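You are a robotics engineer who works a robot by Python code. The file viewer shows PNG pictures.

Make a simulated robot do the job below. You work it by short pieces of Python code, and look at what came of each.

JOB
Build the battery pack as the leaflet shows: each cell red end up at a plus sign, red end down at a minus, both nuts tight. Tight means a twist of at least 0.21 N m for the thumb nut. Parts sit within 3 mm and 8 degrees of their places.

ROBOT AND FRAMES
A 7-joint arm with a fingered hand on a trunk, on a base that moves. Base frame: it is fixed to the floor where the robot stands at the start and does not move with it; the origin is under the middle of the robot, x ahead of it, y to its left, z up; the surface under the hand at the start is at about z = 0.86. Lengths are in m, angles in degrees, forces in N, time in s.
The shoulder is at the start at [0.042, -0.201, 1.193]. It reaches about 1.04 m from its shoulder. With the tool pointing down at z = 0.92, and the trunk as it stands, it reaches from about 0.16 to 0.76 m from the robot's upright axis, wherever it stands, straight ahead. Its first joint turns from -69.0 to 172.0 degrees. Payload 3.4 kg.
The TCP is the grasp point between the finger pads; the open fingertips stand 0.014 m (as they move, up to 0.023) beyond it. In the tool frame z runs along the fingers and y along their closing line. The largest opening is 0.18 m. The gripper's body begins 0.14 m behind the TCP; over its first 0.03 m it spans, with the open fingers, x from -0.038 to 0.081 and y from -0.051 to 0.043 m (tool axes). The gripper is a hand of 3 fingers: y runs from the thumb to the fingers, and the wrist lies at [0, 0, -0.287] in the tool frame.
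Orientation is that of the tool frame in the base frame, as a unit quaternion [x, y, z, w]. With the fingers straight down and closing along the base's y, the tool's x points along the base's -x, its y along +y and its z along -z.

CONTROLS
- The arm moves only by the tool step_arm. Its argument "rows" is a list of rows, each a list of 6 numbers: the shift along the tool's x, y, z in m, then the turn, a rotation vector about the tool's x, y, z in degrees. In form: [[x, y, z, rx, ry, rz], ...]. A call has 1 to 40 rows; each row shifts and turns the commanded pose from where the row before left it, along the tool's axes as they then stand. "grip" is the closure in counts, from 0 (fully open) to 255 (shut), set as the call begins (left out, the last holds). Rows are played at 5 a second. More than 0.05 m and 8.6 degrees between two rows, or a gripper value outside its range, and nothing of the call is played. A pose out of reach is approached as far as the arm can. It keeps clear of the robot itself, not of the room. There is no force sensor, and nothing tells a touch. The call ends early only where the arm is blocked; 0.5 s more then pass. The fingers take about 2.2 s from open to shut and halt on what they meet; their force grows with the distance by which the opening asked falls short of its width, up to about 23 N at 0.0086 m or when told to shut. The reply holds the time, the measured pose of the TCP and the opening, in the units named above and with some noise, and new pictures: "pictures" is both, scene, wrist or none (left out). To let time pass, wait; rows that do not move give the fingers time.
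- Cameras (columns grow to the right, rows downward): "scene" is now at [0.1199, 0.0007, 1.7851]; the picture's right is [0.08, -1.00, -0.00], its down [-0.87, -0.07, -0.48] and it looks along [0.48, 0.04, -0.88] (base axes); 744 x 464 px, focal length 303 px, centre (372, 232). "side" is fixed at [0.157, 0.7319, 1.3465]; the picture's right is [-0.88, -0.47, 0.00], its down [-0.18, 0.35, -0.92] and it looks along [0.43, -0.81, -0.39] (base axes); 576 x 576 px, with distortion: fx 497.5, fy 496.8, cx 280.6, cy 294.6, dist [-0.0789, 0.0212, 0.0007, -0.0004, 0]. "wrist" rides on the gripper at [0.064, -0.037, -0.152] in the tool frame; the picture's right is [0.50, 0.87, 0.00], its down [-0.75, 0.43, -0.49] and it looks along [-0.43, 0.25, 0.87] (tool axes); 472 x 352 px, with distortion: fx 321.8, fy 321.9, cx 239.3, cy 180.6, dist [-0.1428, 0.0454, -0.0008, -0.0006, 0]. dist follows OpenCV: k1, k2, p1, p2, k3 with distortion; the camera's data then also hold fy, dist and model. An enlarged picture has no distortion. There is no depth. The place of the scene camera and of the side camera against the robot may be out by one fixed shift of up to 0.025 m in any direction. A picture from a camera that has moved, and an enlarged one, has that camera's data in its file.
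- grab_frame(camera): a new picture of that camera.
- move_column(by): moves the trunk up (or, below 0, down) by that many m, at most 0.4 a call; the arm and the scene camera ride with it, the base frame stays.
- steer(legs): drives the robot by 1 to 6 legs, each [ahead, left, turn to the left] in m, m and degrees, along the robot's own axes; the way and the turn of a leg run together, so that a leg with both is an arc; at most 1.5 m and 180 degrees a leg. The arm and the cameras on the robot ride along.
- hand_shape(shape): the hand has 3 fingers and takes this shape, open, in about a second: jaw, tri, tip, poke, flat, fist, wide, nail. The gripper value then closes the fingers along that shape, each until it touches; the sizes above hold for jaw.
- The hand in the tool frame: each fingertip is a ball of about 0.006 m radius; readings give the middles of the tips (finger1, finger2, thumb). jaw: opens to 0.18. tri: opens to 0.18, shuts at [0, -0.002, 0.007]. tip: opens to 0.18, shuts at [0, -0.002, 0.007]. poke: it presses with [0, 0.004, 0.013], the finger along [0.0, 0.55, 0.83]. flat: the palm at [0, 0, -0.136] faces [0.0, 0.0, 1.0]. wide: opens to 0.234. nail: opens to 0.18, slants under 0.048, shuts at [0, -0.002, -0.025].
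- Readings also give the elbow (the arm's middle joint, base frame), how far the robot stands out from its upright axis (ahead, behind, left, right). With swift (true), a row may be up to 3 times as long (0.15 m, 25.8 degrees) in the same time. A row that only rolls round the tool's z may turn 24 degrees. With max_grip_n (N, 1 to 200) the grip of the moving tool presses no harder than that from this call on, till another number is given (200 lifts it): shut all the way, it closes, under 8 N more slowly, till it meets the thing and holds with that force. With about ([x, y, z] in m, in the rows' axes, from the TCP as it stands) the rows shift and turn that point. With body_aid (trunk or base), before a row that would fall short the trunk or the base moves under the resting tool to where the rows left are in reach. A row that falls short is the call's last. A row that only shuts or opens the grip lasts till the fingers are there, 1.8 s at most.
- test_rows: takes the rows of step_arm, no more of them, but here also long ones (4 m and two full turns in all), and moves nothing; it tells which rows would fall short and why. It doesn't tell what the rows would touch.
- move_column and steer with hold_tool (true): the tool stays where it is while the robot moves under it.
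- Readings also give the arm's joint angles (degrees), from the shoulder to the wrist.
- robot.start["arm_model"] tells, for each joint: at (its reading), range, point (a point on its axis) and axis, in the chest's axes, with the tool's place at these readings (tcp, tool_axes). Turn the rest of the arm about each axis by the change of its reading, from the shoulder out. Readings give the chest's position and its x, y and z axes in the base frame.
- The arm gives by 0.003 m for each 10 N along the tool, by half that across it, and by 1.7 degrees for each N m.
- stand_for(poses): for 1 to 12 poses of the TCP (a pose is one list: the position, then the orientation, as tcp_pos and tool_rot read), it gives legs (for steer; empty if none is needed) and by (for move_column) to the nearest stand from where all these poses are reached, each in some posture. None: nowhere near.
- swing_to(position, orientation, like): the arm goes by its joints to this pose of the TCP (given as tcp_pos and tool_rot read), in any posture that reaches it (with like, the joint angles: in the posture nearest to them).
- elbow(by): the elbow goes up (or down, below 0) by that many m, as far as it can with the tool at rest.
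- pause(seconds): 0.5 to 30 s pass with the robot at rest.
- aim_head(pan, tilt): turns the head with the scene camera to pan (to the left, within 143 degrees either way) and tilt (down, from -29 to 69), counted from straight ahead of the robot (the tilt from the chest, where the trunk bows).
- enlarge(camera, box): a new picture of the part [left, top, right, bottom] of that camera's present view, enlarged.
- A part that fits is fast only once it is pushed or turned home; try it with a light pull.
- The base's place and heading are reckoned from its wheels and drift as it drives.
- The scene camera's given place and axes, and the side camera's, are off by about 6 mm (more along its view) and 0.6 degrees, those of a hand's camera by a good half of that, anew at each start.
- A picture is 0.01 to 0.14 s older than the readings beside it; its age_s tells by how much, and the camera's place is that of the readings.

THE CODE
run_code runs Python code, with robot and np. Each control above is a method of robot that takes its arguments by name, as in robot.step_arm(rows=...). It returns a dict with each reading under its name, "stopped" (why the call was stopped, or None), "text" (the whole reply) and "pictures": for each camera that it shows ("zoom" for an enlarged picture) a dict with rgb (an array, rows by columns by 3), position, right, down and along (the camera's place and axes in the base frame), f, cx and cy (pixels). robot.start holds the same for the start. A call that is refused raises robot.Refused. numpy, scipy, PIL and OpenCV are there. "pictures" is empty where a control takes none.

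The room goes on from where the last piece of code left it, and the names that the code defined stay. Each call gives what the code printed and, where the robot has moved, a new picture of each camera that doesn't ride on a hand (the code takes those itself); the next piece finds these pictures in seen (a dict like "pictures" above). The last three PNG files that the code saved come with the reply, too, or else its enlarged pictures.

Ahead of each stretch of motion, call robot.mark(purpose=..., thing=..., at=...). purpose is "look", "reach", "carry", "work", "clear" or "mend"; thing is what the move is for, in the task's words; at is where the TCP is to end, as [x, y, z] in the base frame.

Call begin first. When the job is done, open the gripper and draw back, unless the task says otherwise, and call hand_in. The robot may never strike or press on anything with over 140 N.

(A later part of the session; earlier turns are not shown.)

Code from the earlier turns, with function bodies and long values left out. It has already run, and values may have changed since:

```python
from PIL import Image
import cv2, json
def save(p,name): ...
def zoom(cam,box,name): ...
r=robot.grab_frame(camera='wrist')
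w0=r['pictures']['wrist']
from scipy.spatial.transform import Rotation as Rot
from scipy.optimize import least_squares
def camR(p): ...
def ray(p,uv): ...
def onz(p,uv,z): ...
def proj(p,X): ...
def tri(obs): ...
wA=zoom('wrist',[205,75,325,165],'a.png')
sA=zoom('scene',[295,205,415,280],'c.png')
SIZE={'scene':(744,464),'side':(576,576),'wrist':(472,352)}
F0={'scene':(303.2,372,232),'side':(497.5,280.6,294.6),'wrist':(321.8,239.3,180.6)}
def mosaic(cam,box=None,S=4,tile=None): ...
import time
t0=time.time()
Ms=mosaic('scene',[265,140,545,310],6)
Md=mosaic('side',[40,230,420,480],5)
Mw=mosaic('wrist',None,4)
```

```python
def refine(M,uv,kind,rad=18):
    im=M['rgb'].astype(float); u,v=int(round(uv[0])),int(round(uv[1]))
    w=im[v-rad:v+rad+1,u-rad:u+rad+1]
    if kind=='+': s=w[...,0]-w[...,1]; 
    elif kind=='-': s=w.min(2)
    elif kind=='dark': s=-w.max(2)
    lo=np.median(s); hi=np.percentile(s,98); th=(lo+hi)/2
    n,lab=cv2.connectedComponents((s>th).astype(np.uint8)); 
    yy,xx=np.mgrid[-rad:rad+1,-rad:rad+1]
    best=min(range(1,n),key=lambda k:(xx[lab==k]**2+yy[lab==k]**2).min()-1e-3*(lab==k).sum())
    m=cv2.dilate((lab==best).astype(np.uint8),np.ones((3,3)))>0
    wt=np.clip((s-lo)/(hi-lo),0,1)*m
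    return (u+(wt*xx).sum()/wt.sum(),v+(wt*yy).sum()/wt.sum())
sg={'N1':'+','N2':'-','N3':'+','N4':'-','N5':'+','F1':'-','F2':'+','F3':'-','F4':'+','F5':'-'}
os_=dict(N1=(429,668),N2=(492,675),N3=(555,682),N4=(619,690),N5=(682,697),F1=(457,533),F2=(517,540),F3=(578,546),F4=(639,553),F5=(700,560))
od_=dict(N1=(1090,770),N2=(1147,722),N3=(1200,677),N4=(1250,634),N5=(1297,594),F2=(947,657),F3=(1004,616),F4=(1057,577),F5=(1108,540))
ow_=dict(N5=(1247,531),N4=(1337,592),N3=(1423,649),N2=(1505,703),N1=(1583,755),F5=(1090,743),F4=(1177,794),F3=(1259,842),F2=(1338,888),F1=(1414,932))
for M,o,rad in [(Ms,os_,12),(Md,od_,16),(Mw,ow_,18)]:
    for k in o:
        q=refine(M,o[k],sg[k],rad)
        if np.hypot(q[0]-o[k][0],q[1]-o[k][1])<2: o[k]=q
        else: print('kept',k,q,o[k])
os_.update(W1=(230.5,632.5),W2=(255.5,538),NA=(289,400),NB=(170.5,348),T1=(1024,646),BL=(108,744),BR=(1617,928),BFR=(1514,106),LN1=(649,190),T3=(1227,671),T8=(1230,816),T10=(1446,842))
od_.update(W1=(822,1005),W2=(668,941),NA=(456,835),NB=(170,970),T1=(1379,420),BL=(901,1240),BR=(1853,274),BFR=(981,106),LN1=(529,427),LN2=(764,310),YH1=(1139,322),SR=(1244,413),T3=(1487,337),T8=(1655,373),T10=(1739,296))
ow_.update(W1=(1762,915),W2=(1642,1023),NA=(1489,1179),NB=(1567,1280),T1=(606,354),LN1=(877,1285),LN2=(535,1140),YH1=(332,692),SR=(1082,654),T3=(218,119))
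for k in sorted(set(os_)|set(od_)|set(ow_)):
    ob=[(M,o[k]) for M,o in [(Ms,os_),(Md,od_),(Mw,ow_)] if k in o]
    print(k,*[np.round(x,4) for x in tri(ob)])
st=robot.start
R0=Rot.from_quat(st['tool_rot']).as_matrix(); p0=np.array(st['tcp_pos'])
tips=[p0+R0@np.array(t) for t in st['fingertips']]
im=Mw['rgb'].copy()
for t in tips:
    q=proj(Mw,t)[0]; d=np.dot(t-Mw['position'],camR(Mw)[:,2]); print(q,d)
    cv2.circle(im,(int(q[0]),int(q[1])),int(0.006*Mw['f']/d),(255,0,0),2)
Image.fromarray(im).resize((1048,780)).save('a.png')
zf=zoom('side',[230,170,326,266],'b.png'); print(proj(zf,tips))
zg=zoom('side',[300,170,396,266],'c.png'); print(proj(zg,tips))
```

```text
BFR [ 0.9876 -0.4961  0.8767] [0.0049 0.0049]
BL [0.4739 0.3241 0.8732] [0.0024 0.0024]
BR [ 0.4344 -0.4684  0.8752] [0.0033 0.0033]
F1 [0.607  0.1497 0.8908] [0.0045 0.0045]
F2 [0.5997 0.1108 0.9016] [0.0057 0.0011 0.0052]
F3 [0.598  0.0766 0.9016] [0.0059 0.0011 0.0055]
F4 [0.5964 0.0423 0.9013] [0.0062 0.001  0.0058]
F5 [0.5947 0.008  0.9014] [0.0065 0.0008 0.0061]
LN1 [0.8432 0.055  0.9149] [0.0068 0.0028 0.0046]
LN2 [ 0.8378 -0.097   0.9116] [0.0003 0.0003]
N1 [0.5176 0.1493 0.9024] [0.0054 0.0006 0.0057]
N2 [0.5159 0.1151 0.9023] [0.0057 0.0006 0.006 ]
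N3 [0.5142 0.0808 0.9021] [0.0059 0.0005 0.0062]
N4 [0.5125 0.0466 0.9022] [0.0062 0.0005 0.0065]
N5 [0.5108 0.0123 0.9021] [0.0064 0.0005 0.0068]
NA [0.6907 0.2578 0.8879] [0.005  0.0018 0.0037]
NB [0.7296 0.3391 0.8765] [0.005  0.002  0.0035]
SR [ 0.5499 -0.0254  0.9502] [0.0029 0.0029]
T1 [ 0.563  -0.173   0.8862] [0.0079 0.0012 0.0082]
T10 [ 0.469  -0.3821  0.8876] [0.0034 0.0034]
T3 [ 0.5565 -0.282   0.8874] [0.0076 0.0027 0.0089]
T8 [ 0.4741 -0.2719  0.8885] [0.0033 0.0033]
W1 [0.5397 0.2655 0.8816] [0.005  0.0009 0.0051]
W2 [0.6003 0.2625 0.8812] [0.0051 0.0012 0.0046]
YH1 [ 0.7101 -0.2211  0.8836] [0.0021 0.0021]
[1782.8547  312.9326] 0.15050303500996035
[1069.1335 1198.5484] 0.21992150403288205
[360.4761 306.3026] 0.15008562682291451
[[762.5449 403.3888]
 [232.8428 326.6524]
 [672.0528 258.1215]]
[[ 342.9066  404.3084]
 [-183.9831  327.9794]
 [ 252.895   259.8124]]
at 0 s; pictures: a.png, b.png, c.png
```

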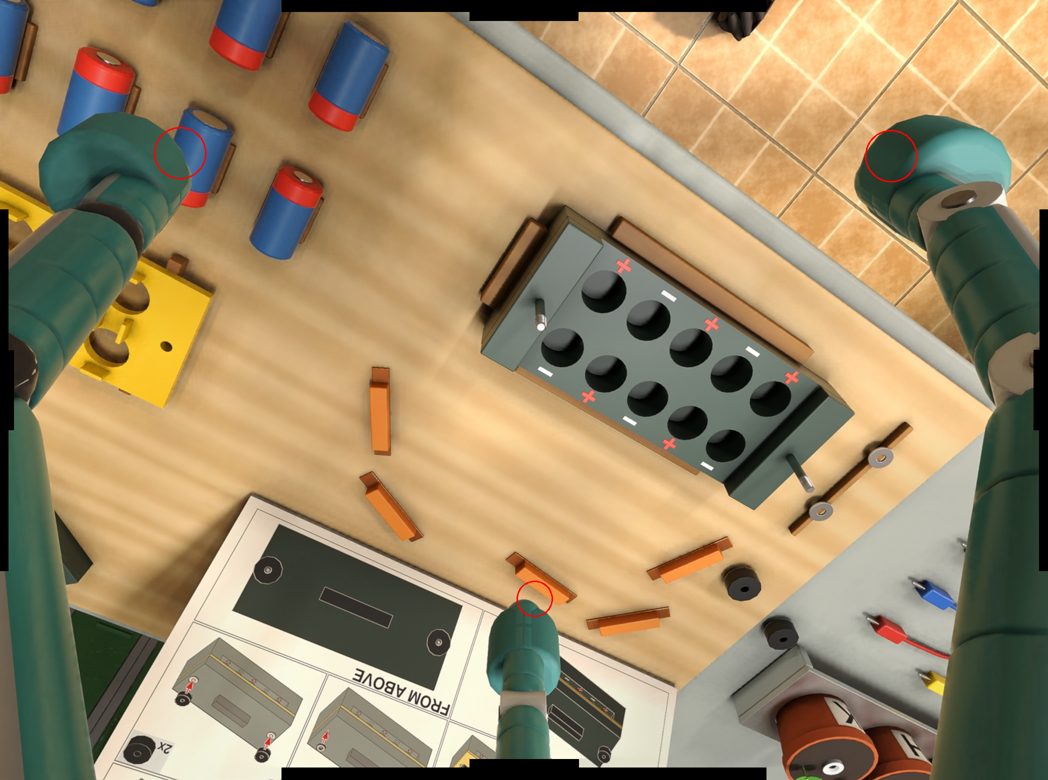

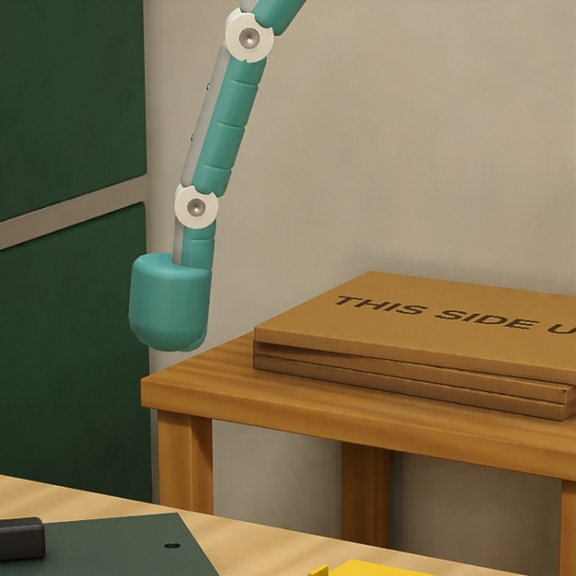

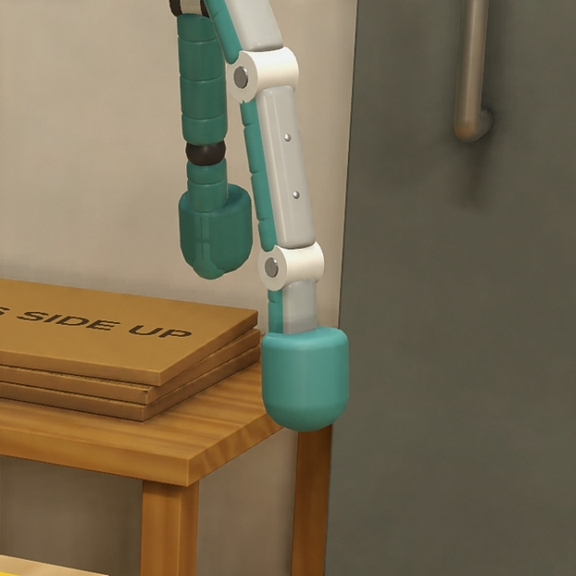

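```python
def corr(p,c):
    # c: shift (3) and rotvec (3, rad) in the camera's own axes
    q=dict(p); R=camR(p); q['position']=np.array(p['position'])+R@c[:3]
    R2=R@Rot.from_rotvec(c[3:6]).as_matrix(); q['right'],q['down'],q['along']=R2.T
    return q
CAL={'scene':np.zeros(6),'side':np.zeros(6),'wrist':np.zeros(6)}
views=[(Ms,os_),(Md,od_),(Mw,ow_)]
def bundle(views,verbose=True,flat=True):
    names=sorted({k for M,o in views for k in o if sum(k in o2 for _,o2 in views)>=2})
    X0=np.array([tri([(corr(M,CAL[M['cam']]),o[k]) for M,o in views if k in o])[0] for k in names])
    nv=len(views)
    def unpack(x): return {'scene':x[0:6],'side':x[6:12],'wrist':x[12:18]},x[18:21],x[21:21+6*nv].reshape(nv,6),x[21+6*nv:].reshape(-1,3)
    def res(x):
        C,sh,V,X=unpack(x); r=[]
        for i,(M,o) in enumerate(views):
            q=corr(M,C[M['cam']]+V[i]); ks=[k for k in o if k in names]
            e=proj(q,X[[names.index(k) for k in ks]])-np.array([o[k] for k in ks])
            w=np.array([1/0.4 if k in sg else 1/1.0 for k in ks])
            r.append((e*w[:,None]).ravel())
            s=1e-5 if M['cam']=='side' else 1
            r.append(V[i,:3]/(0.0003*s)); r.append(V[i,3:]/(np.radians(0.06)*s))
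        for c,M in [('scene',Ms),('side',Md)]:
            r.append((C[c][:3]-camR(M).T@sh)/np.array([0.004,0.004,0.008])); r.append(C[c][3:]/np.radians(0.45))
        r.append(sh/0.012); r.append(C['wrist'][:3]/np.array([0.002,0.002,0.004])); r.append(C['wrist'][3:]/np.radians(0.25))
        if flat:
            z=X[[names.index(k) for k in sg],2]; r.append((z-z.mean())/0.0001)
            z=X[[names.index(k) for k in ['BL','BR','BFR']],2]; r.append((z-z.mean())/0.0005)
            z=X[[names.index(k) for k in ['T1','T3','T8','T10']],2]; r.append((z-z.mean())/0.0005)
        return np.concatenate(r)
    x0=np.concatenate([CAL['scene'],CAL['side'],CAL['wrist'],np.zeros(3+6*nv),X0.ravel()])
    s=least_squares(res,x0,loss='soft_l1',f_scale=2.5,x_scale=0.001)
    C,sh,V,X=unpack(s.x)
    cov=np.linalg.inv(s.jac.T@s.jac); sd=np.sqrt(np.diag(cov))
    if verbose:
        print('cost',s.cost,len(s.fun),'shift',sh)
        for j,c in enumerate(['scene','side','wrist']): print(c,C[c][:3]*1000,np.degrees(C[c][3:]),'sd',sd[6*j:6*j+3]*1000,np.degrees(sd[6*j+3:6*j+6]))
        for i,k in enumerate(names):
            print(k,X[i],sd[21+6*nv+3*i:24+6*nv+3*i]*1000,[round(float(np.linalg.norm(proj(corr(M,C[M['cam']]+V[j]),X[i])[0]-o[k])),1) for j,(M,o) in enumerate(views) if k in o])
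    return C,dict(zip(names,X)),V
C,PT,V=bundle(views); CAL.update(C)
def cal(M): return corr(M,CAL[M['cam']])
```

```text
cost 8.451537155598682 188 shift [-0.0087 -0.0038  0.0046]
scene [ 3.0673  6.1242 -9.0176] [-0.1374  0.3178  0.2383] sd [3.6595 3.1205 6.4507] [0.1654 0.1883 0.1796]
side [ 9.9729 -4.5742 -2.8468] [-0.0404 -0.124   0.1627] sd [3.9913 4.3585 7.5147] [0.0677 0.1858 0.0974]
wrist [-0.025   0.1582  0.94  ] [-0.0316  0.1853  0.0335] sd [1.9783 1.9783 3.8455] [0.1353 0.143  0.1713]
BFR [ 0.9864 -0.513   0.8734] [6.4272 5.4258 5.1787] [0.7, 0.6]
BL [0.4674 0.3171 0.873 ] [2.9356 4.1624 5.1407] [1.6, 0.8]
BR [ 0.4263 -0.4813  0.8734] [2.9994 4.5649 5.1676] [0.7, 0.9]
F1 [0.5952 0.1393 0.9058] [3.0834 3.052  4.8616] [0.0, 0.0]
F2 [0.5934 0.1052 0.9058] [3.0528 2.8612 4.8623] [0.1, 0.0, 0.1]
F3 [0.5916 0.0712 0.9058] [3.0265 2.6974 4.8615] [0.0, 0.1, 0.0]
F4 [0.5898 0.0372 0.9058] [3.0045 2.5583 4.8612] [0.0, 0.2, 0.1]
F5 [0.588  0.0032 0.9058] [2.987  2.4491 4.8611] [0.0, 0.1, 0.1]
LN1 [0.8349 0.0497 0.9195] [4.5758 2.917  4.8188] [0.5, 0.3, 0.4]
LN2 [ 0.8274 -0.0953  0.9194] [4.5765 2.6776 4.8156] [0.3, 0.2]
N1 [0.512  0.1437 0.9058] [2.7928 3.0274 4.8618] [0.0, 0.1, 0.1]
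N2 [0.5103 0.1097 0.9058] [2.7614 2.8383 4.8609] [0.0, 0.2, 0.1]
N3 [0.5084 0.0757 0.9058] [2.7344 2.6687 4.8606] [0.1, 0.1, 0.0]
N4 [0.5067 0.0417 0.9058] [2.7122 2.5234 4.8604] [0.1, 0.1, 0.1]
N5 [0.5048 0.0076 0.9058] [2.6946 2.4073 4.8607] [0.2, 0.2, 0.1]
NA [0.6847 0.2516 0.8916] [3.6657 3.8271 4.9947] [0.4, 0.0, 0.2]
NB [0.7241 0.3329 0.8798] [3.9993 4.4315 5.095 ] [0.3, 0.2, 0.1]
SR [ 0.5446 -0.0265  0.9564] [2.7822 2.3384 4.5814] [0.1, 0.0]
T1 [ 0.5571 -0.1773  0.888 ] [2.9114 2.528  5.019 ] [0.7, 0.8, 0.3]
T10 [ 0.461  -0.3933  0.8873] [2.8886 3.8035 5.0433] [0.3, 0.8]
T3 [ 0.5515 -0.2875  0.8874] [2.9623 3.1083 5.0317] [0.9, 0.5, 0.6]
T8 [ 0.4665 -0.2826  0.8877] [2.7681 3.0333 5.0284] [0.5, 0.5]
W1 [0.5346 0.2596 0.8847] [2.999  3.7889 5.0217] [0.4, 0.3, 0.4]
W2 [0.5948 0.2564 0.8845] [3.2157 3.7963 5.0286] [0.5, 0.2, 0.3]
YH1 [ 0.7006 -0.2162  0.8926] [3.7624 2.8414 5.0071] [0.4, 0.3]
at 0 s; pictures: none, as the robot has not moved
```

```python
cS,cD,cW=cal(Ms),cal(Md),cal(Mw)
def T(*obs): 
    X,e=tri(obs); return X,np.round(np.array(e)*1000,1)
def ortho(M,z,xr,yr,res=0.0002,grid=0.01):
    # picture: up = +x, left = +y
    xs=np.arange(xr[1],xr[0],-res); ys=np.arange(yr[1],yr[0],-res)
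    YY,XX=np.meshgrid(ys,xs); P=np.stack([XX.ravel(),YY.ravel(),np.full(XX.size,z)],1)
    uv=proj(M,P).reshape(len(xs),len(ys),2).astype(np.float32)
    im=cv2.remap(M['rgb'],uv[...,0],uv[...,1],cv2.INTER_CUBIC)
    if grid:
        for x in np.arange(np.ceil(xr[0]/grid)*grid,xr[1],grid):
            r=int(round((xr[1]-x)/res)); cv2.line(im,(0,r),(8,r),(255,255,255),1); cv2.putText(im,'%.3f'%x,(10,r+4),0,0.35,(255,255,255),1)
        for y in np.arange(np.ceil(yr[0]/grid)*grid,yr[1],grid):
            c=int(round((yr[1]-y)/res)); cv2.line(im,(c,0),(c,8),(255,255,255),1); cv2.putText(im,'%.2f'%y,(c-14,20),0,0.35,(255,255,255),1)
    return im
def fit_circle(M,c,r0,z,dr=0.002,sign=1,chan=None,n=72,arc=None):
    # edge search along radii on plane z; sign=+1: darker inside
    g=M['rgb'].astype(np.float32).mean(2) if chan is None else chan(M['rgb'].astype(np.float32))
    g=cv2.GaussianBlur(g,(0,0),0.8); c=np.array(c[:2],float)
    for it in range(3):
        th=np.linspace(0,2*np.pi,n,endpoint=False) if arc is None else np.radians(np.linspace(arc[0],arc[1],n))
        rr=np.linspace(r0-dr,r0+dr,81)
        P=np.stack([c[0]+np.outer(np.cos(th),rr),c[1]+np.outer(np.sin(th),rr),np.full((n,81),z)],-1)
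        uv=proj(M,P.reshape(-1,3)).reshape(n,81,2).astype(np.float32)
        pr=cv2.remap(g,uv[...,0],uv[...,1],cv2.INTER_CUBIC); d=np.gradient(pr,axis=1)
        d=np.abs(d) if sign==0 else d*sign
        k=d[:,2:-2].argmax(1)+2; E=P[np.arange(n),k,:2]
        s=least_squares(lambda x:(np.linalg.norm(E-x[:2],axis=1)-x[2])/0.0001,[c[0],c[1],r0],loss='cauchy'); c=s.x[:2]; r0=s.x[2]
    return c,r0,float(np.median(np.abs(s.fun))*0.1)
zt=0.9058
hw=dict(N5=(1208,583),N4=(1297,641),N3=(1382,696),N2=(1463,748),N1=(1541,798),F5=(1125,695),F4=(1212,748),F3=(1295,798),F2=(1375,846),F1=(1451,892))
for k,uv in hw.items():
    c=onz(cW,uv,zt); print(k,fit_circle(cW,c,0.0135,zt),fit_circle(cS,c,0.0135,zt))
print('stud L base',T((cS,(382,580)),(cD,(924,744)),(cW,(1580,914))))
print('stud L tip',T((cS,(374,549)),(cD,(919,645)),(cW,(1620,977))))
print('stud R base',T((cD,(1244,499)),(cW,(1079,603))))
print('holder top corner near L',T((cS,(345,659)),(cD,(1025,808)),(cW,(1708,827))))
print('holder top corner far L',T((cS,(378,505)),(cD,(787,722)),(cW,(1508,1020))))
print('holder top corner near R',T((cD,(1368,517)),(cW,(1137,445))))
print('holder top corner far R',T((cD,(1158,463)),(cW,(963,706))))
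print('holder inner top corner far R',T((cD,(1126,485)),(cW,(1027,741))))
print('holder bottom corner near L',T((cS,(354,690)),(cD,(1028,919))))
print('plate corner far L',T((cD,(1044,314)),(cW,(326,815))))
print('plate corner near L',T((cD,(1213,351)),(cW,(422,596)),(cS,(1062,491))))
Image.fromarray(ortho(cW,zt,(0.48,0.62),(-0.06,0.21))).save('a.png')
Image.fromarray(ortho(cS,0.887,(0.44,0.76),(-0.46,-0.14),0.0003,0.02)).save('b.png')
```

```text
N5 (array([0.5242, 0.0063]), np.float64(0.013521428769919457), 0.07510701178650975) (array([0.5242, 0.0066]), np.float64(0.013386427389506775), 0.16308676054082888)
N4 (array([0.526 , 0.0403]), np.float64(0.013463358739395657), 0.06275791451271999) (array([0.5259, 0.0406]), np.float64(0.01346227739053731), 0.11184419174698879)
N3 (array([0.5279, 0.0742]), np.float64(0.013458125680706944), 0.07861638569000173) (array([0.5279, 0.0747]), np.float64(0.013515070465563446), 0.12632305487206633)
N2 (array([0.5297, 0.1082]), np.float64(0.013467214573485922), 0.06106035629557284) (array([0.5296, 0.1087]), np.float64(0.01350590419922953), 0.0848787098233156)
N1 (array([0.5315, 0.1422]), np.float64(0.013450089127328452), 0.09598746108445672) (array([0.5313, 0.1427]), np.float64(0.013518028194328598), 0.0792007704711944)
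F5 (array([0.5683, 0.0039]), np.float64(0.013476885317331638), 0.07530332090382226) (array([0.5682, 0.0042]), np.float64(0.013525689379863778), 0.10178917323545954)
F4 (array([0.5701, 0.0379]), np.float64(0.013466121025207972), 0.054636169536159684) (array([0.57  , 0.0383]), np.float64(0.013525382306163302), 0.09832335732255522)
F3 (array([0.5719, 0.0719]), np.float64(0.013473181488514454), 0.07687384167604211) (array([0.5718, 0.0724]), np.float64(0.013538674291928591), 0.12255229709351706)
F2 (array([0.5737, 0.1059]), np.float64(0.013475282230135997), 0.07209271967334711) (array([0.5737, 0.1064]), np.float64(0.013504355961968912), 0.11054100390709559)
F1 (array([0.5755, 0.1398]), np.float64(0.013438813997913808), 0.08167971274294744) (array([0.5755, 0.1404]), np.float64(0.013514941151141307), 0.09685317768541504)
stud L base (array([0.5553, 0.1737, 0.9199]), array([0.1, 0.1, 0.1]))
stud L tip (array([0.555 , 0.1731, 0.9557]), array([0.2, 0.4, 0.4]))
stud R base (array([ 0.5446, -0.027 ,  0.9197]), array([0.3, 0.3]))
holder top corner near L (array([0.5085, 0.1873, 0.9184]), array([0.8, 0.1, 0.8]))
holder top corner far L (array([0.6025, 0.1827, 0.9192]), array([0.5, 0.3, 0.3]))
holder top corner near R (array([ 0.4969, -0.0364,  0.9191]), array([0., 0.]))
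holder top corner far R (array([ 0.5908, -0.0408,  0.9189]), array([0.1, 0.1]))
holder inner top corner far R (array([ 0.5918, -0.0179,  0.9189]), array([0.2, 0.2]))
holder bottom corner near L (array([0.5086, 0.188 , 0.8774]), array([0.2, 0.2]))
plate corner far L (array([ 0.7483, -0.2064,  0.8916]), array([0.4, 0.4]))
plate corner near L (array([ 0.6532, -0.2002,  0.8939]), array([1.1, 0.4, 1.5]))
at 0 s; pictures: a.png, b.png
```

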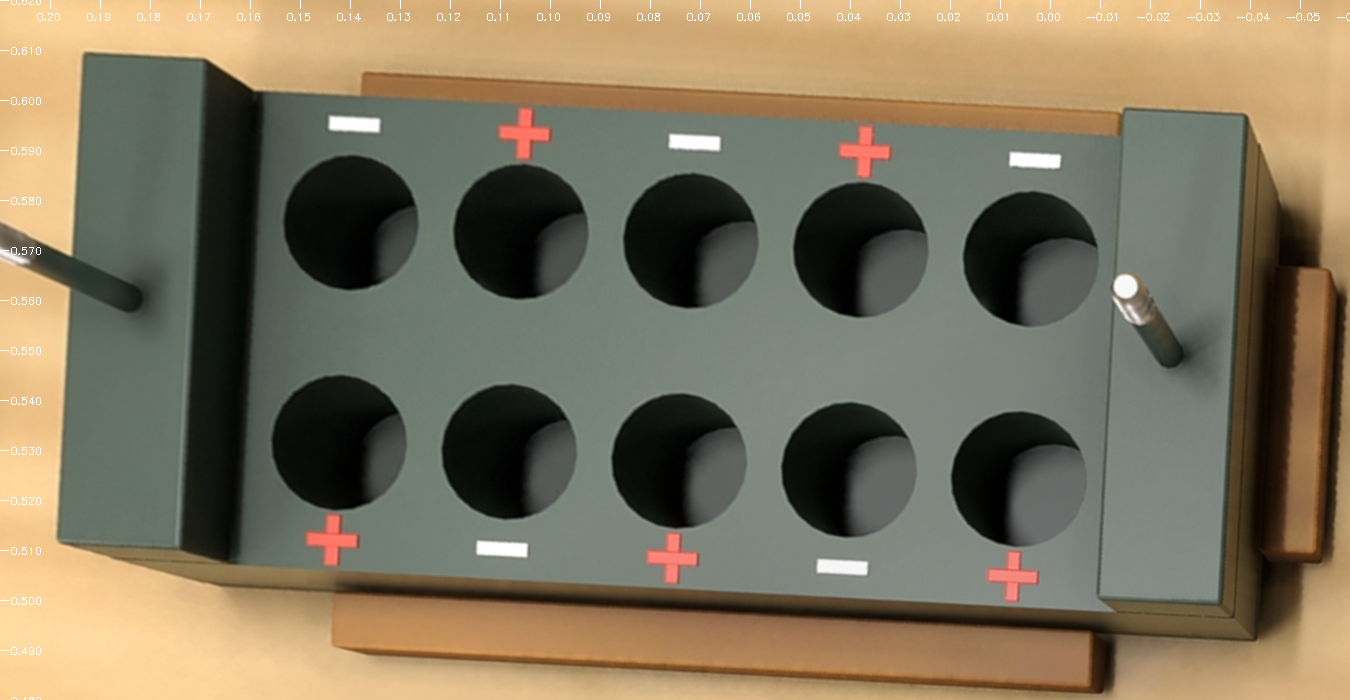

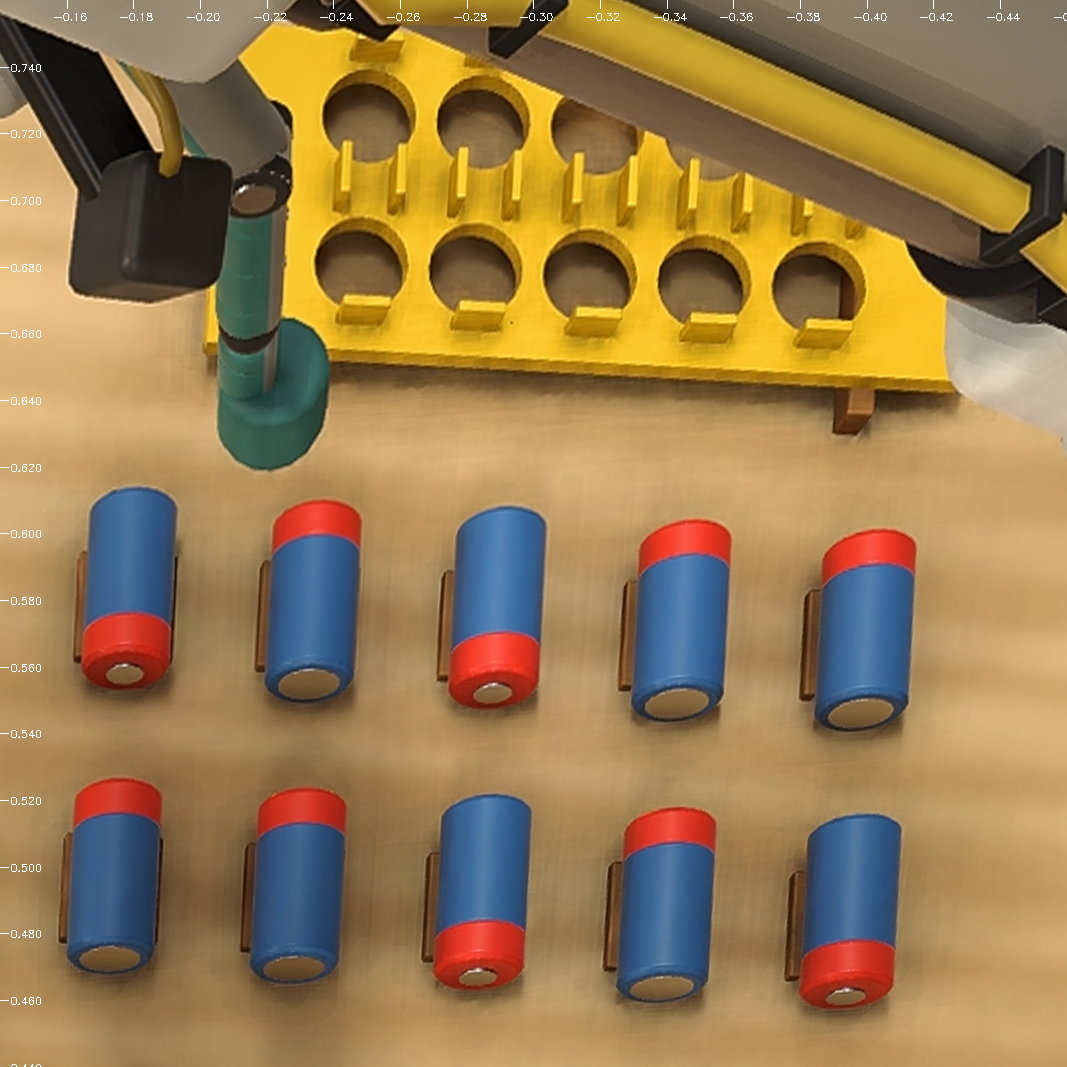

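```python
AM=robot.start['arm_model']
Q0=np.array(AM['at']); QR=np.array(AM['range']); AP=np.array(AM['point']); AX=np.array(AM['axis']); AX/=np.linalg.norm(AX,axis=1)[:,None]
def orth(M):
    u,s,vt=np.linalg.svd(M); return u@vt
TCP0=np.array(AM['tcp']); TR0=orth(np.array(AM['tool_axes']).T)
def chest(r): return np.array(r['chest position']),orth(np.array(r['chest axes']).T)
def fk(q,ch,full=False):
    R=np.eye(3);t=np.zeros(3);pts=[];axs=[]
    for i in range(7):
        pts.append(R@AP[i]+t); axs.append(R@AX[i])
        Ri=Rot.from_rotvec(AX[i]*np.radians(q[i]-Q0[i])).as_matrix()
        t=t+R@(AP[i]-Ri@AP[i]); R=R@Ri
    cp,cR=ch; p=cp+cR@(R@TCP0+t); Rt=cR@R@TR0
    if full: return p,Rt,cp+np.array(pts)@cR.T,np.array(axs)@cR.T
    return p,Rt
def ik(p,R,ch,q0,wl=0.02,iters=60):
    q=np.array(q0,float); mid=QR.mean(1); half=(QR[:,1]-QR[:,0])/2
    for it in range(iters):
        pp,RR,pts,axs=fk(q,ch,True)
        e=np.concatenate([p-pp,0.3*Rot.from_matrix(R@RR.T).as_rotvec()])
        J=np.concatenate([np.cross(axs,pp-pts),0.3*axs],1).T
        Ji=J.T@np.linalg.inv(J@J.T+1e-4*np.eye(6))
        u=(q-mid)/half; g=-wl*(u**5)*5 if it<iters-8 else np.zeros(7)
        dq=Ji@e+(np.eye(7)-Ji@J)@g
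        dq*=min(1,0.25/max(np.abs(dq).max(),1e-9))
        q=np.clip(q+np.degrees(dq),QR[:,0],QR[:,1])
    pp,RR=fk(q,ch)
    return q,np.linalg.norm(p-pp)+0.3*np.linalg.norm(Rot.from_matrix(R@RR.T).as_rotvec()),np.minimum(q-QR[:,0],QR[:,1]-q).min()
CH0=chest(robot.start); print(fk(Q0,CH0))
UP=np.array([0,0,1.])
def frame(z,y):
    z=np.array(z,float);z/=np.linalg.norm(z);y=np.array(y,float);y=y-z*(y@z);y/=np.linalg.norm(y);return np.stack([np.cross(y,z),y,z],1)
def hd(deg): return np.array([np.cos(np.radians(deg)),np.sin(np.radians(deg)),0])
def Rcell(a,thumb,phi):
    # a: cell axis from the held end to the free end; thumb: side of the cell the thumb lies on
    c,s=np.cos(np.radians(phi)),np.sin(np.radians(phi)); return frame(a*c-thumb*s,-thumb*c-a*s)
phi=28
tests={'pick10':([0.47,-0.39,0.887],Rcell(hd(-3),UP,phi)),'pick6':([0.48,-0.17,0.887],Rcell(hd(-3),UP,phi)),'pick1':([0.565,-0.177,0.887],Rcell(hd(-3),UP,phi)),'pick5':([0.555,-0.397,0.887],Rcell(hd(-3),UP,phi))}
for th in [180,225,270,315]:
    tests['N1_%d'%th]=([0.53,0.14,0.94],Rcell(-UP,hd(th),phi)); tests['F5_%d'%th]=([0.57,0.0,0.94],Rcell(-UP,hd(th),phi))
for bx,by,dz in [(0,0,0),(0,0,0.2),(-0.1,0,0),(-0.1,0,0.12),(-0.1,0.1,0.12),(0,0.1,0.2)]:
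    ch=(CH0[0]+[bx,by,dz],CH0[1]); print('---',bx,by,dz)
    for k,(p,R) in tests.items():
        q,e,m=ik(np.array(p),R,ch,Q0); print(k,np.round(q),round(e,4),round(m))
```

```text
(array([ 0.4884, -0.0589,  1.1274]), array([[-1.    , -0.0001,  0.0027],
       [-0.0001,  1.    , -0.0025],
       [-0.0027, -0.0025, -1.    ]]))
--- 0 0 0
pick10 [ 42. 102. -93. 136. -41. -45. -56.] 0.0 8
pick6 [ 44.  59. -97. 144. -27. -91. -84.] 0.0249 0
pick1 [ 56.  58. -97. 137. -15. -82. -82.] 0.0 7
pick5 [ 49.  93. -89. 128. -25. -41. -68.] 0.0 16
N1_180 [ 101.    8. -101.  118.   66.  -88.  112.] 0.0 26
F5_180 [ 95.  30. -97. 127.  60. -89.  99.] 0.0 17
N1_225 [ 88.  23. -88. 123.  61. -77.  57.] 0.0 21
F5_225 [ 82.  42. -80. 127.  66. -75.  40.] 0.0 17
N1_270 [ 83.  25. -77. 111.  86. -74.  -6.] 0.0 33
F5_270 [ 81.  40. -71. 110.  94. -77. -22.] 0.0 34
N1_315 [ 89.  14. -78.  85. 109. -87. -63.] 0.0 28
F5_315 [ 90.  27. -79.  85. 113. -92. -75.] 0.0 23
--- 0 0 0.2
pick10 [ 28.  78. -94. 107. -58. -51. -40.] 0.0 37
pick6 [ 32.  51. -99. 115. -43. -76. -66.] 0.0 29
pick1 [ 40.  49. -98. 108. -35. -69. -67.] 0.0 36
pick5 [ 35.  73. -91.  99. -52. -43. -43.] 0.0 45
N1_180 [ 64.   8. -98. 106.  31. -92. 101.] 0.0 23
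F5_180 [ 60.  28. -90. 115.  28. -87.  89.] 0.0 28
N1_225 [ 58.  21. -88. 112.  35. -72.  47.] 0.0 32
F5_225 [ 55.  38. -80. 116.  42. -66.  33.] 0.0 28
N1_270 [ 62.  22. -80. 102.  67. -66. -15.] 0.0 42
F5_270 [ 61.  36. -74. 102.  77. -66. -31.] 0.0 42
N1_315 [ 70.  10. -81.  77.  93. -80. -73.] 0.0 33
F5_315 [ 71.  23. -79.  77.  97. -84. -85.] 0.0 31
--- -0.1 0 0
pick10 [ 50.  90. -89. 127. -22. -42. -71.] 0.0 17
pick6 [ 58.  57. -97. 135. -14. -82. -82.] 0.0 9
pick1 [ 64.  53. -95. 123.  -6. -73. -83.] 0.0 21
pick5 [ 56.  81. -87. 116. -11. -39. -81.] 0.0 28
N1_180 [ 96.   8. -96. 101.  63. -86.  96.] 0.0 29
F5_180 [ 92.  26. -92. 109.  59. -85.  85.] 0.0 30
N1_225 [ 86.  19. -84. 105.  65. -74.  42.] 0.0 39
F5_225 [ 82.  35. -77. 107.  70. -73.  27.] 0.0 37
N1_270 [ 84.  18. -75.  89.  90. -76. -21.] 0.0 39
F5_270 [ 83.  30. -71.  86.  96. -80. -35.] 0.0 35
N1_315 [ 91.  -0. -77.  51. 107. -95. -82.] 0.0 20
F5_315 [  92.   10.  -78.   48.  109. -100.  -94.] 0.0 15
--- -0.1 0 0.12
pick10 [ 41.  79. -91. 111. -40. -42. -55.] 0.0 33
pick6 [ 47.  52. -98. 119. -26. -73. -74.] 0.0 25
pick1 [ 53.  48. -96. 108. -19. -65. -75.] 0.0 36
pick5 [ 46.  72. -88. 101. -31. -36. -62.] 0.0 43
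N1_180 [ 78.   7. -95.  96.  45. -86.  93.] 0.0 29
F5_180 [ 74.  25. -89. 104.  43. -83.  82.] 0.0 32
N1_225 [ 71.  18. -84. 101.  51. -70.  39.] 0.0 41
F5_225 [ 68.  33. -77. 103.  58. -67.  24.] 0.0 41
N1_270 [ 73.  16. -76.  85.  81. -70. -26.] 0.0 39
F5_270 [ 72.  28. -71.  83.  88. -74. -41.] 0.0 41
N1_315 [ 81.  -3. -77.  45.  99. -90. -89.] 0.0 20
F5_315 [  82.    7.  -76.   42.  100.  -95. -101.] 0.0 20
--- -0.1 0.1 0.12
pick10 [ 41.  86. -89.  99. -57. -28. -34.] 0.0 45
pick6 [ 44.  66. -95. 118. -30. -60. -69.] 0.0 26
pick1 [ 51.  60. -93. 107. -23. -52. -72.] 0.0 37
pick5 [ 43.  77. -82.  88. -50. -20. -42.] 0.0 56
N1_180 [ 75.  21. -92. 108.  42. -86.  89.] 0.0 29
F5_180 [ 70.  38. -84. 110.  43. -80.  75.] 0.0 34
N1_225 [ 68.  31. -80. 109.  53. -69.  33.] 0.0 35
F5_225 [ 66.  44. -73. 106.  63. -65.  15.] 0.0 38
N1_270 [ 71.  28. -73.  92.  84. -72. -32.] 0.0 43
F5_270 [ 71.  37. -69.  84.  92. -76. -49.] 0.0 39
N1_315 [ 80.  12. -78.  60. 102. -90. -89.] 0.0 25
F5_315 [  82.   17.  -77.   47.  102.  -96. -105.] 0.0 19
--- 0 0.1 0.2
pick10 [ 29.  84. -93.  96. -72. -42. -20.] 0.0 48
pick6 [ 30.  65. -97. 114. -47. -65. -57.] 0.0 30
pick1 [ 38.  61. -95. 106. -40. -57. -59.] 0.0 38
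pick5 [ 35.  79. -88.  88. -69. -32. -21.] 0.0 56
N1_180 [ 61.  23. -95. 117.  27. -92.  95.] 0.0 23
F5_180 [ 55.  42. -85. 121.  27. -82.  82.] 0.0 23
N1_225 [ 54.  35. -83. 120.  36. -70.  40.] 0.0 24
F5_225 [ 52.  51. -75. 119.  48. -60.  24.] 0.0 25
N1_270 [ 59.  35. -76. 109.  71. -66. -22.] 0.0 35
F5_270 [ 59.  47. -70. 103.  84. -67. -41.] 0.0 41
N1_315 [ 70.  23. -80.  86.  95. -81. -76.] 0.0 34
F5_315 [ 71.  33. -78.  80.  99. -86. -92.] 0.0 29
at 0 s; pictures: none, as the robot has not moved
```

```python
LOG=[]
def pose(r): return np.array(r['tcp_pos'],float),Rot.from_quat(r['tool_rot']).as_matrix()
def show(r):
    print({k:r[k] for k in ['stopped','time','tcp_pos','tool_rot','opening','fingertips','joint angles'] if k in r})
robot.mark(purpose='reach',thing='first cell (red end up)',at=[0.492,-0.063,1.124])
last=robot.move_column(by=0.2,hold_tool=True); print(last['text'])
```

```text
time: 3.6
tcp_pos: [0.492, -0.0636, 1.1236]
tool_rot: [0.0, 1.0, 0.0, 0.0]
opening: 0.18
shape: jaw
fingertips: [[0.0825, 0.048, 0.0069], [-0.0829, 0.0476, 0.0065], [0.0001, -0.0962, 0.0072]]
joint angles: [81.0, 34.7, -76.6, 119.2, 87.4, -100.9, -6.6]
elbow: [0.3498, -0.392, 1.3465]
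trunk travel left (down, up): [-0.5, 0.042]
robot x, y, heading: [-0.0011, -0.0004, 0.2]
stands out: [0.585, 0.255, 0.236, 0.472]
chest position: [0.0049, -0.0046, 1.3918]
chest axes: [[1.0, 0.0, -0.0041], [0.0, 1.0, 0.0034], [0.0041, -0.0034, 1.0]]
head pan, tilt: [4.7, 61.1]
at 4 s; pictures: scene, side
```

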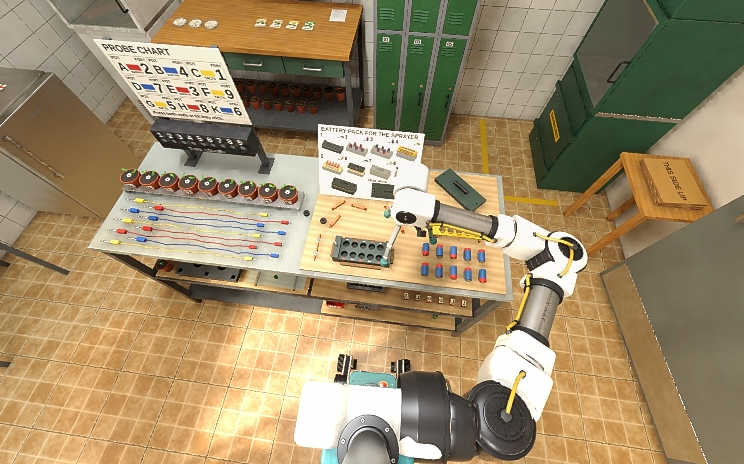

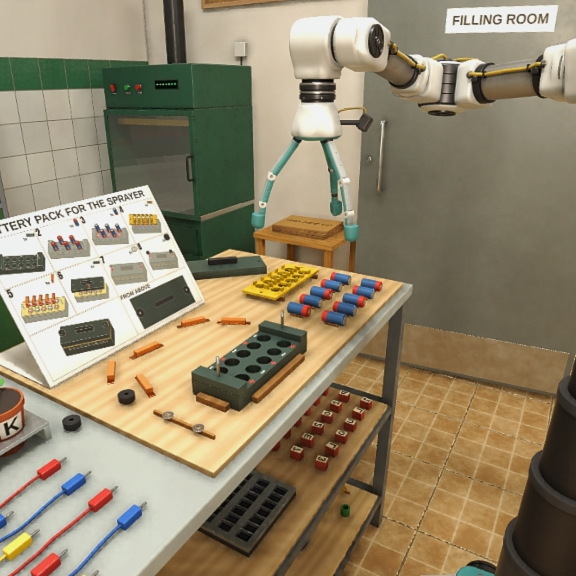

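```python
CMD=[np.array([0.492,-0.0633,1.1239]),Rot.from_quat([0,1,0,0]).as_matrix()]
def lerp(A,B,s):
    return (A[0]+(B[0]-A[0])*s, A[1]@Rot.from_rotvec(Rot.from_matrix(A[1].T@B[1]).as_rotvec()*s).as_matrix())
def cost(A,B,v,w):
    return max(np.linalg.norm(B[0]-A[0])/v,np.degrees(Rot.from_matrix(A[1].T@B[1]).magnitude())/w)
def plan(wps,v=0.04,w=8.0,blend=0.4,start=None,ease=True):
    # wps: (p,R) or (p,R,v_into_it); rounded corners; returns the poses of the rows
    P=[tuple(CMD) if start is None else start]+[(np.array(x[0],float),x[1]) for x in wps]
    vs=[x[2] if len(x)>2 else v for x in wps]; n=len(wps)
    dense=[P[0]]; dv=[]
    def add(q,vv): dense.append(q); dv.append(vv)
    for i in range(n):
        s0=blend if i>0 else 0; s1=1-blend if i<n-1 else 1
        for s in np.linspace(s0,s1,30)[1:]: add(lerp(P[i],P[i+1],s),vs[i])
        if i<n-1:
            A=lerp(P[i],P[i+1],1-blend);B=lerp(P[i+1],P[i+2],blend)
            for s in np.linspace(0,1,30)[1:]: add(lerp(lerp(A,P[i+1],s),lerp(P[i+1],B,s),s),vs[i]**(1-s)*vs[i+1]**s)
    c=np.concatenate([[0],np.cumsum([cost(dense[i],dense[i+1],dv[i],w)+1e-9 for i in range(len(dv))])])
    L=c[-1]
    if ease and L>2:
        N=int(np.ceil(L+1.0)); st=np.ones(N); st[0]=st[-1]=0.5
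    else: N=max(1,int(np.ceil(L-1e-6))); st=np.ones(N)
    ts=np.cumsum(st)/st.sum()*L; out=[]
    for t in ts:
        j=min(max(np.searchsorted(c,t)-1,0),len(dv)-1); out.append(lerp(dense[j],dense[j+1],min(1,(t-c[j])/(c[j+1]-c[j]))))
    out[-1]=P[-1]
    return out
def torows(poses,start=None):
    A=tuple(CMD) if start is None else start; rows=[]
    for B in poses:
        rows.append([float(x) for x in np.concatenate([A[1].T@(B[0]-A[0]),np.degrees(Rot.from_matrix(A[1].T@B[1]).as_rotvec())])]); A=B
    return rows
def play(poses,quiet=False,**kw):
    global last
    for i in range(0,len(poses),40):
        ch=poses[i:i+40]; last=robot.step_arm(rows=torows(ch),**kw); LOG.append(last)
        if last['stopped']:
            print('STOPPED',last['text']); CMD[0],CMD[1]=pose(last); raise RuntimeError('stopped')
        CMD[0],CMD[1]=ch[-1][0].copy(),ch[-1][1].copy()
    p,R=pose(last)
    if not quiet: print('t',last['time'],'rows',len(poses),'tcp',p,'err mm',np.round((p-CMD[0])*1000,1),'deg',np.round(np.degrees(Rot.from_matrix(R@CMD[1].T).as_rotvec()),2),'open',last['opening'],'q',last['joint angles'])
    return last
def go(wps,v=0.04,w=8.0,blend=0.4,**kw): return play(plan(wps,v,w,blend),**kw)
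def grip(g,n=1,**kw): return play([tuple(CMD)]*n,grip=int(g),**kw)
def G(op): return int(round(255*(1-op/0.18)))
def check(wps,**k): 
    ps=plan(wps,**k); print(len(ps),robot.test_rows(rows=torows(ps[:40]))['text'])
PHI=33
Rp=Rcell(hd(-3),UP,PHI)
pre10=(np.array([0.469,-0.3937,0.889])-0.07*Rp[:,2],Rp)
mid=lerp(tuple(CMD),pre10,0.4); mid=(mid[0]+[0,0,0.01],mid[1]); print(mid)
check([mid,pre10])
robot.mark(purpose='reach',thing='first cell (red end up)',at=[0.469,-0.394,0.889])
go([mid],grip=G(0.04)); print(last['fingertips'])
r=robot.grab_frame(camera='wrist'); save(r['pictures']['wrist'],'a.png')
```

```text
(array([ 0.4593, -0.1942,  1.0552]), array([[-0.8104, -0.4625,  0.3596],
       [-0.5535,  0.8056, -0.2112],
       [-0.192 , -0.3702, -0.9089]]))
14 every row is in reach
fingertips at the last pose, as now bent (base frame): [[0.385, -0.471, 0.884], [0.394, -0.305, 0.884], [0.468, -0.392, 1.005]]
t 6.3 rows 7 tcp [ 0.459  -0.1929  1.0592] err mm [-0.3  1.3  4. ] deg [ 0.12 -0.01 -0.16] open 0.0389 q [74.8, 52.2, -94.5, 143.2, 50.0, -100.8, -31.9]
[[0.023, 0.0139, 0.0087], [-0.0229, 0.0128, 0.0075], [0.0004, -0.0258, 0.0086]]
at 6 s; pictures: scene, side, a.png
```

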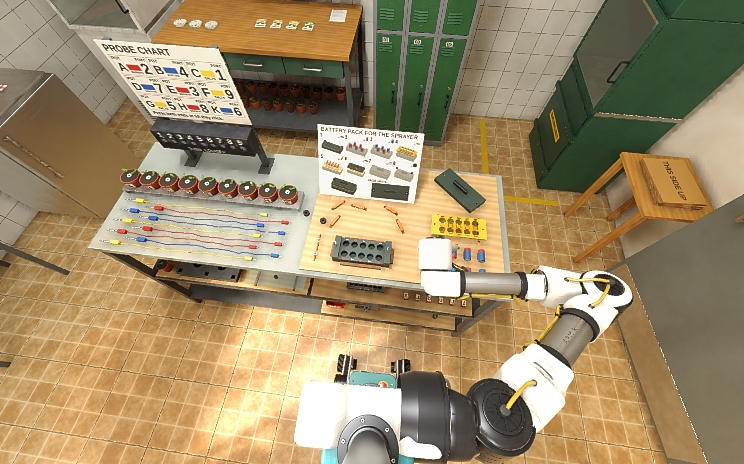

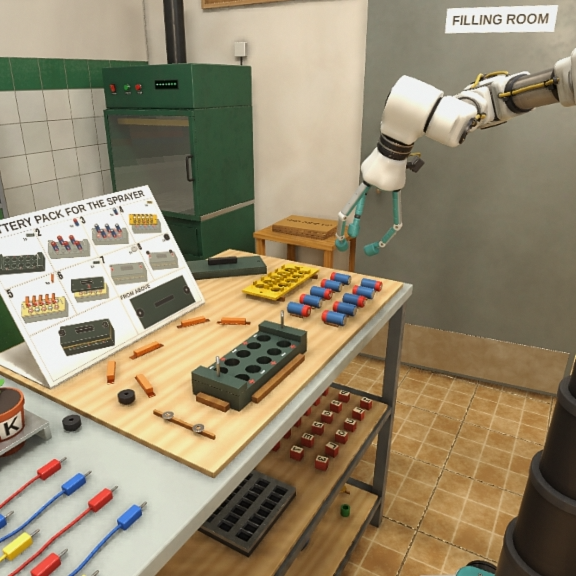

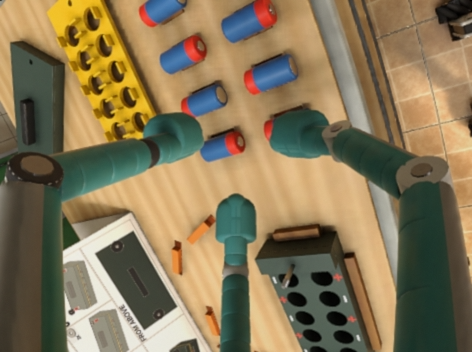

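```python
Mw2=mosaic('wrist',None,4); save(Mw2,'w2.png')
Md2=mosaic('side',[310,150,430,270],6); save(Md2,'a.png')
Ms2=mosaic('scene',[290,160,515,305],6); save(Ms2,'b.png')
print(Mw2['position'],Mw2['along'],last['text'])
```

```text
[ 0.3715 -0.226   1.1979] [ 0.5449  0.2509 -0.8001] time: 6.3
tcp_pos: [0.459, -0.1929, 1.0592]
tool_rot: [-0.269, 0.939, -0.154, 0.147]
opening: 0.0389
shape: jaw
fingertips: [[0.023, 0.0139, 0.0087], [-0.0229, 0.0128, 0.0075], [0.0004, -0.0258, 0.0086]]
joint angles: [74.8, 52.2, -94.5, 143.2, 50.0, -100.8, -31.9]
elbow: [0.272, -0.484, 1.3229]
joints allow a turn about the tool's z of: [210.0, -160.0]
trunk travel left (down, up): [-0.5, 0.042]
robot x, y, heading: [-0.0011, -0.0004, 0.2]
stands out: [0.486, 0.255, 0.236, 0.561]
chest position: [0.0036, -0.005, 1.3938]
chest axes: [[1.0, 0.0, -0.0034], [0.0, 1.0, 0.0043], [0.0034, -0.0043, 1.0]]
head pan, tilt: [4.7, 61.1]
at 6 s; pictures: a.png, b.png
```

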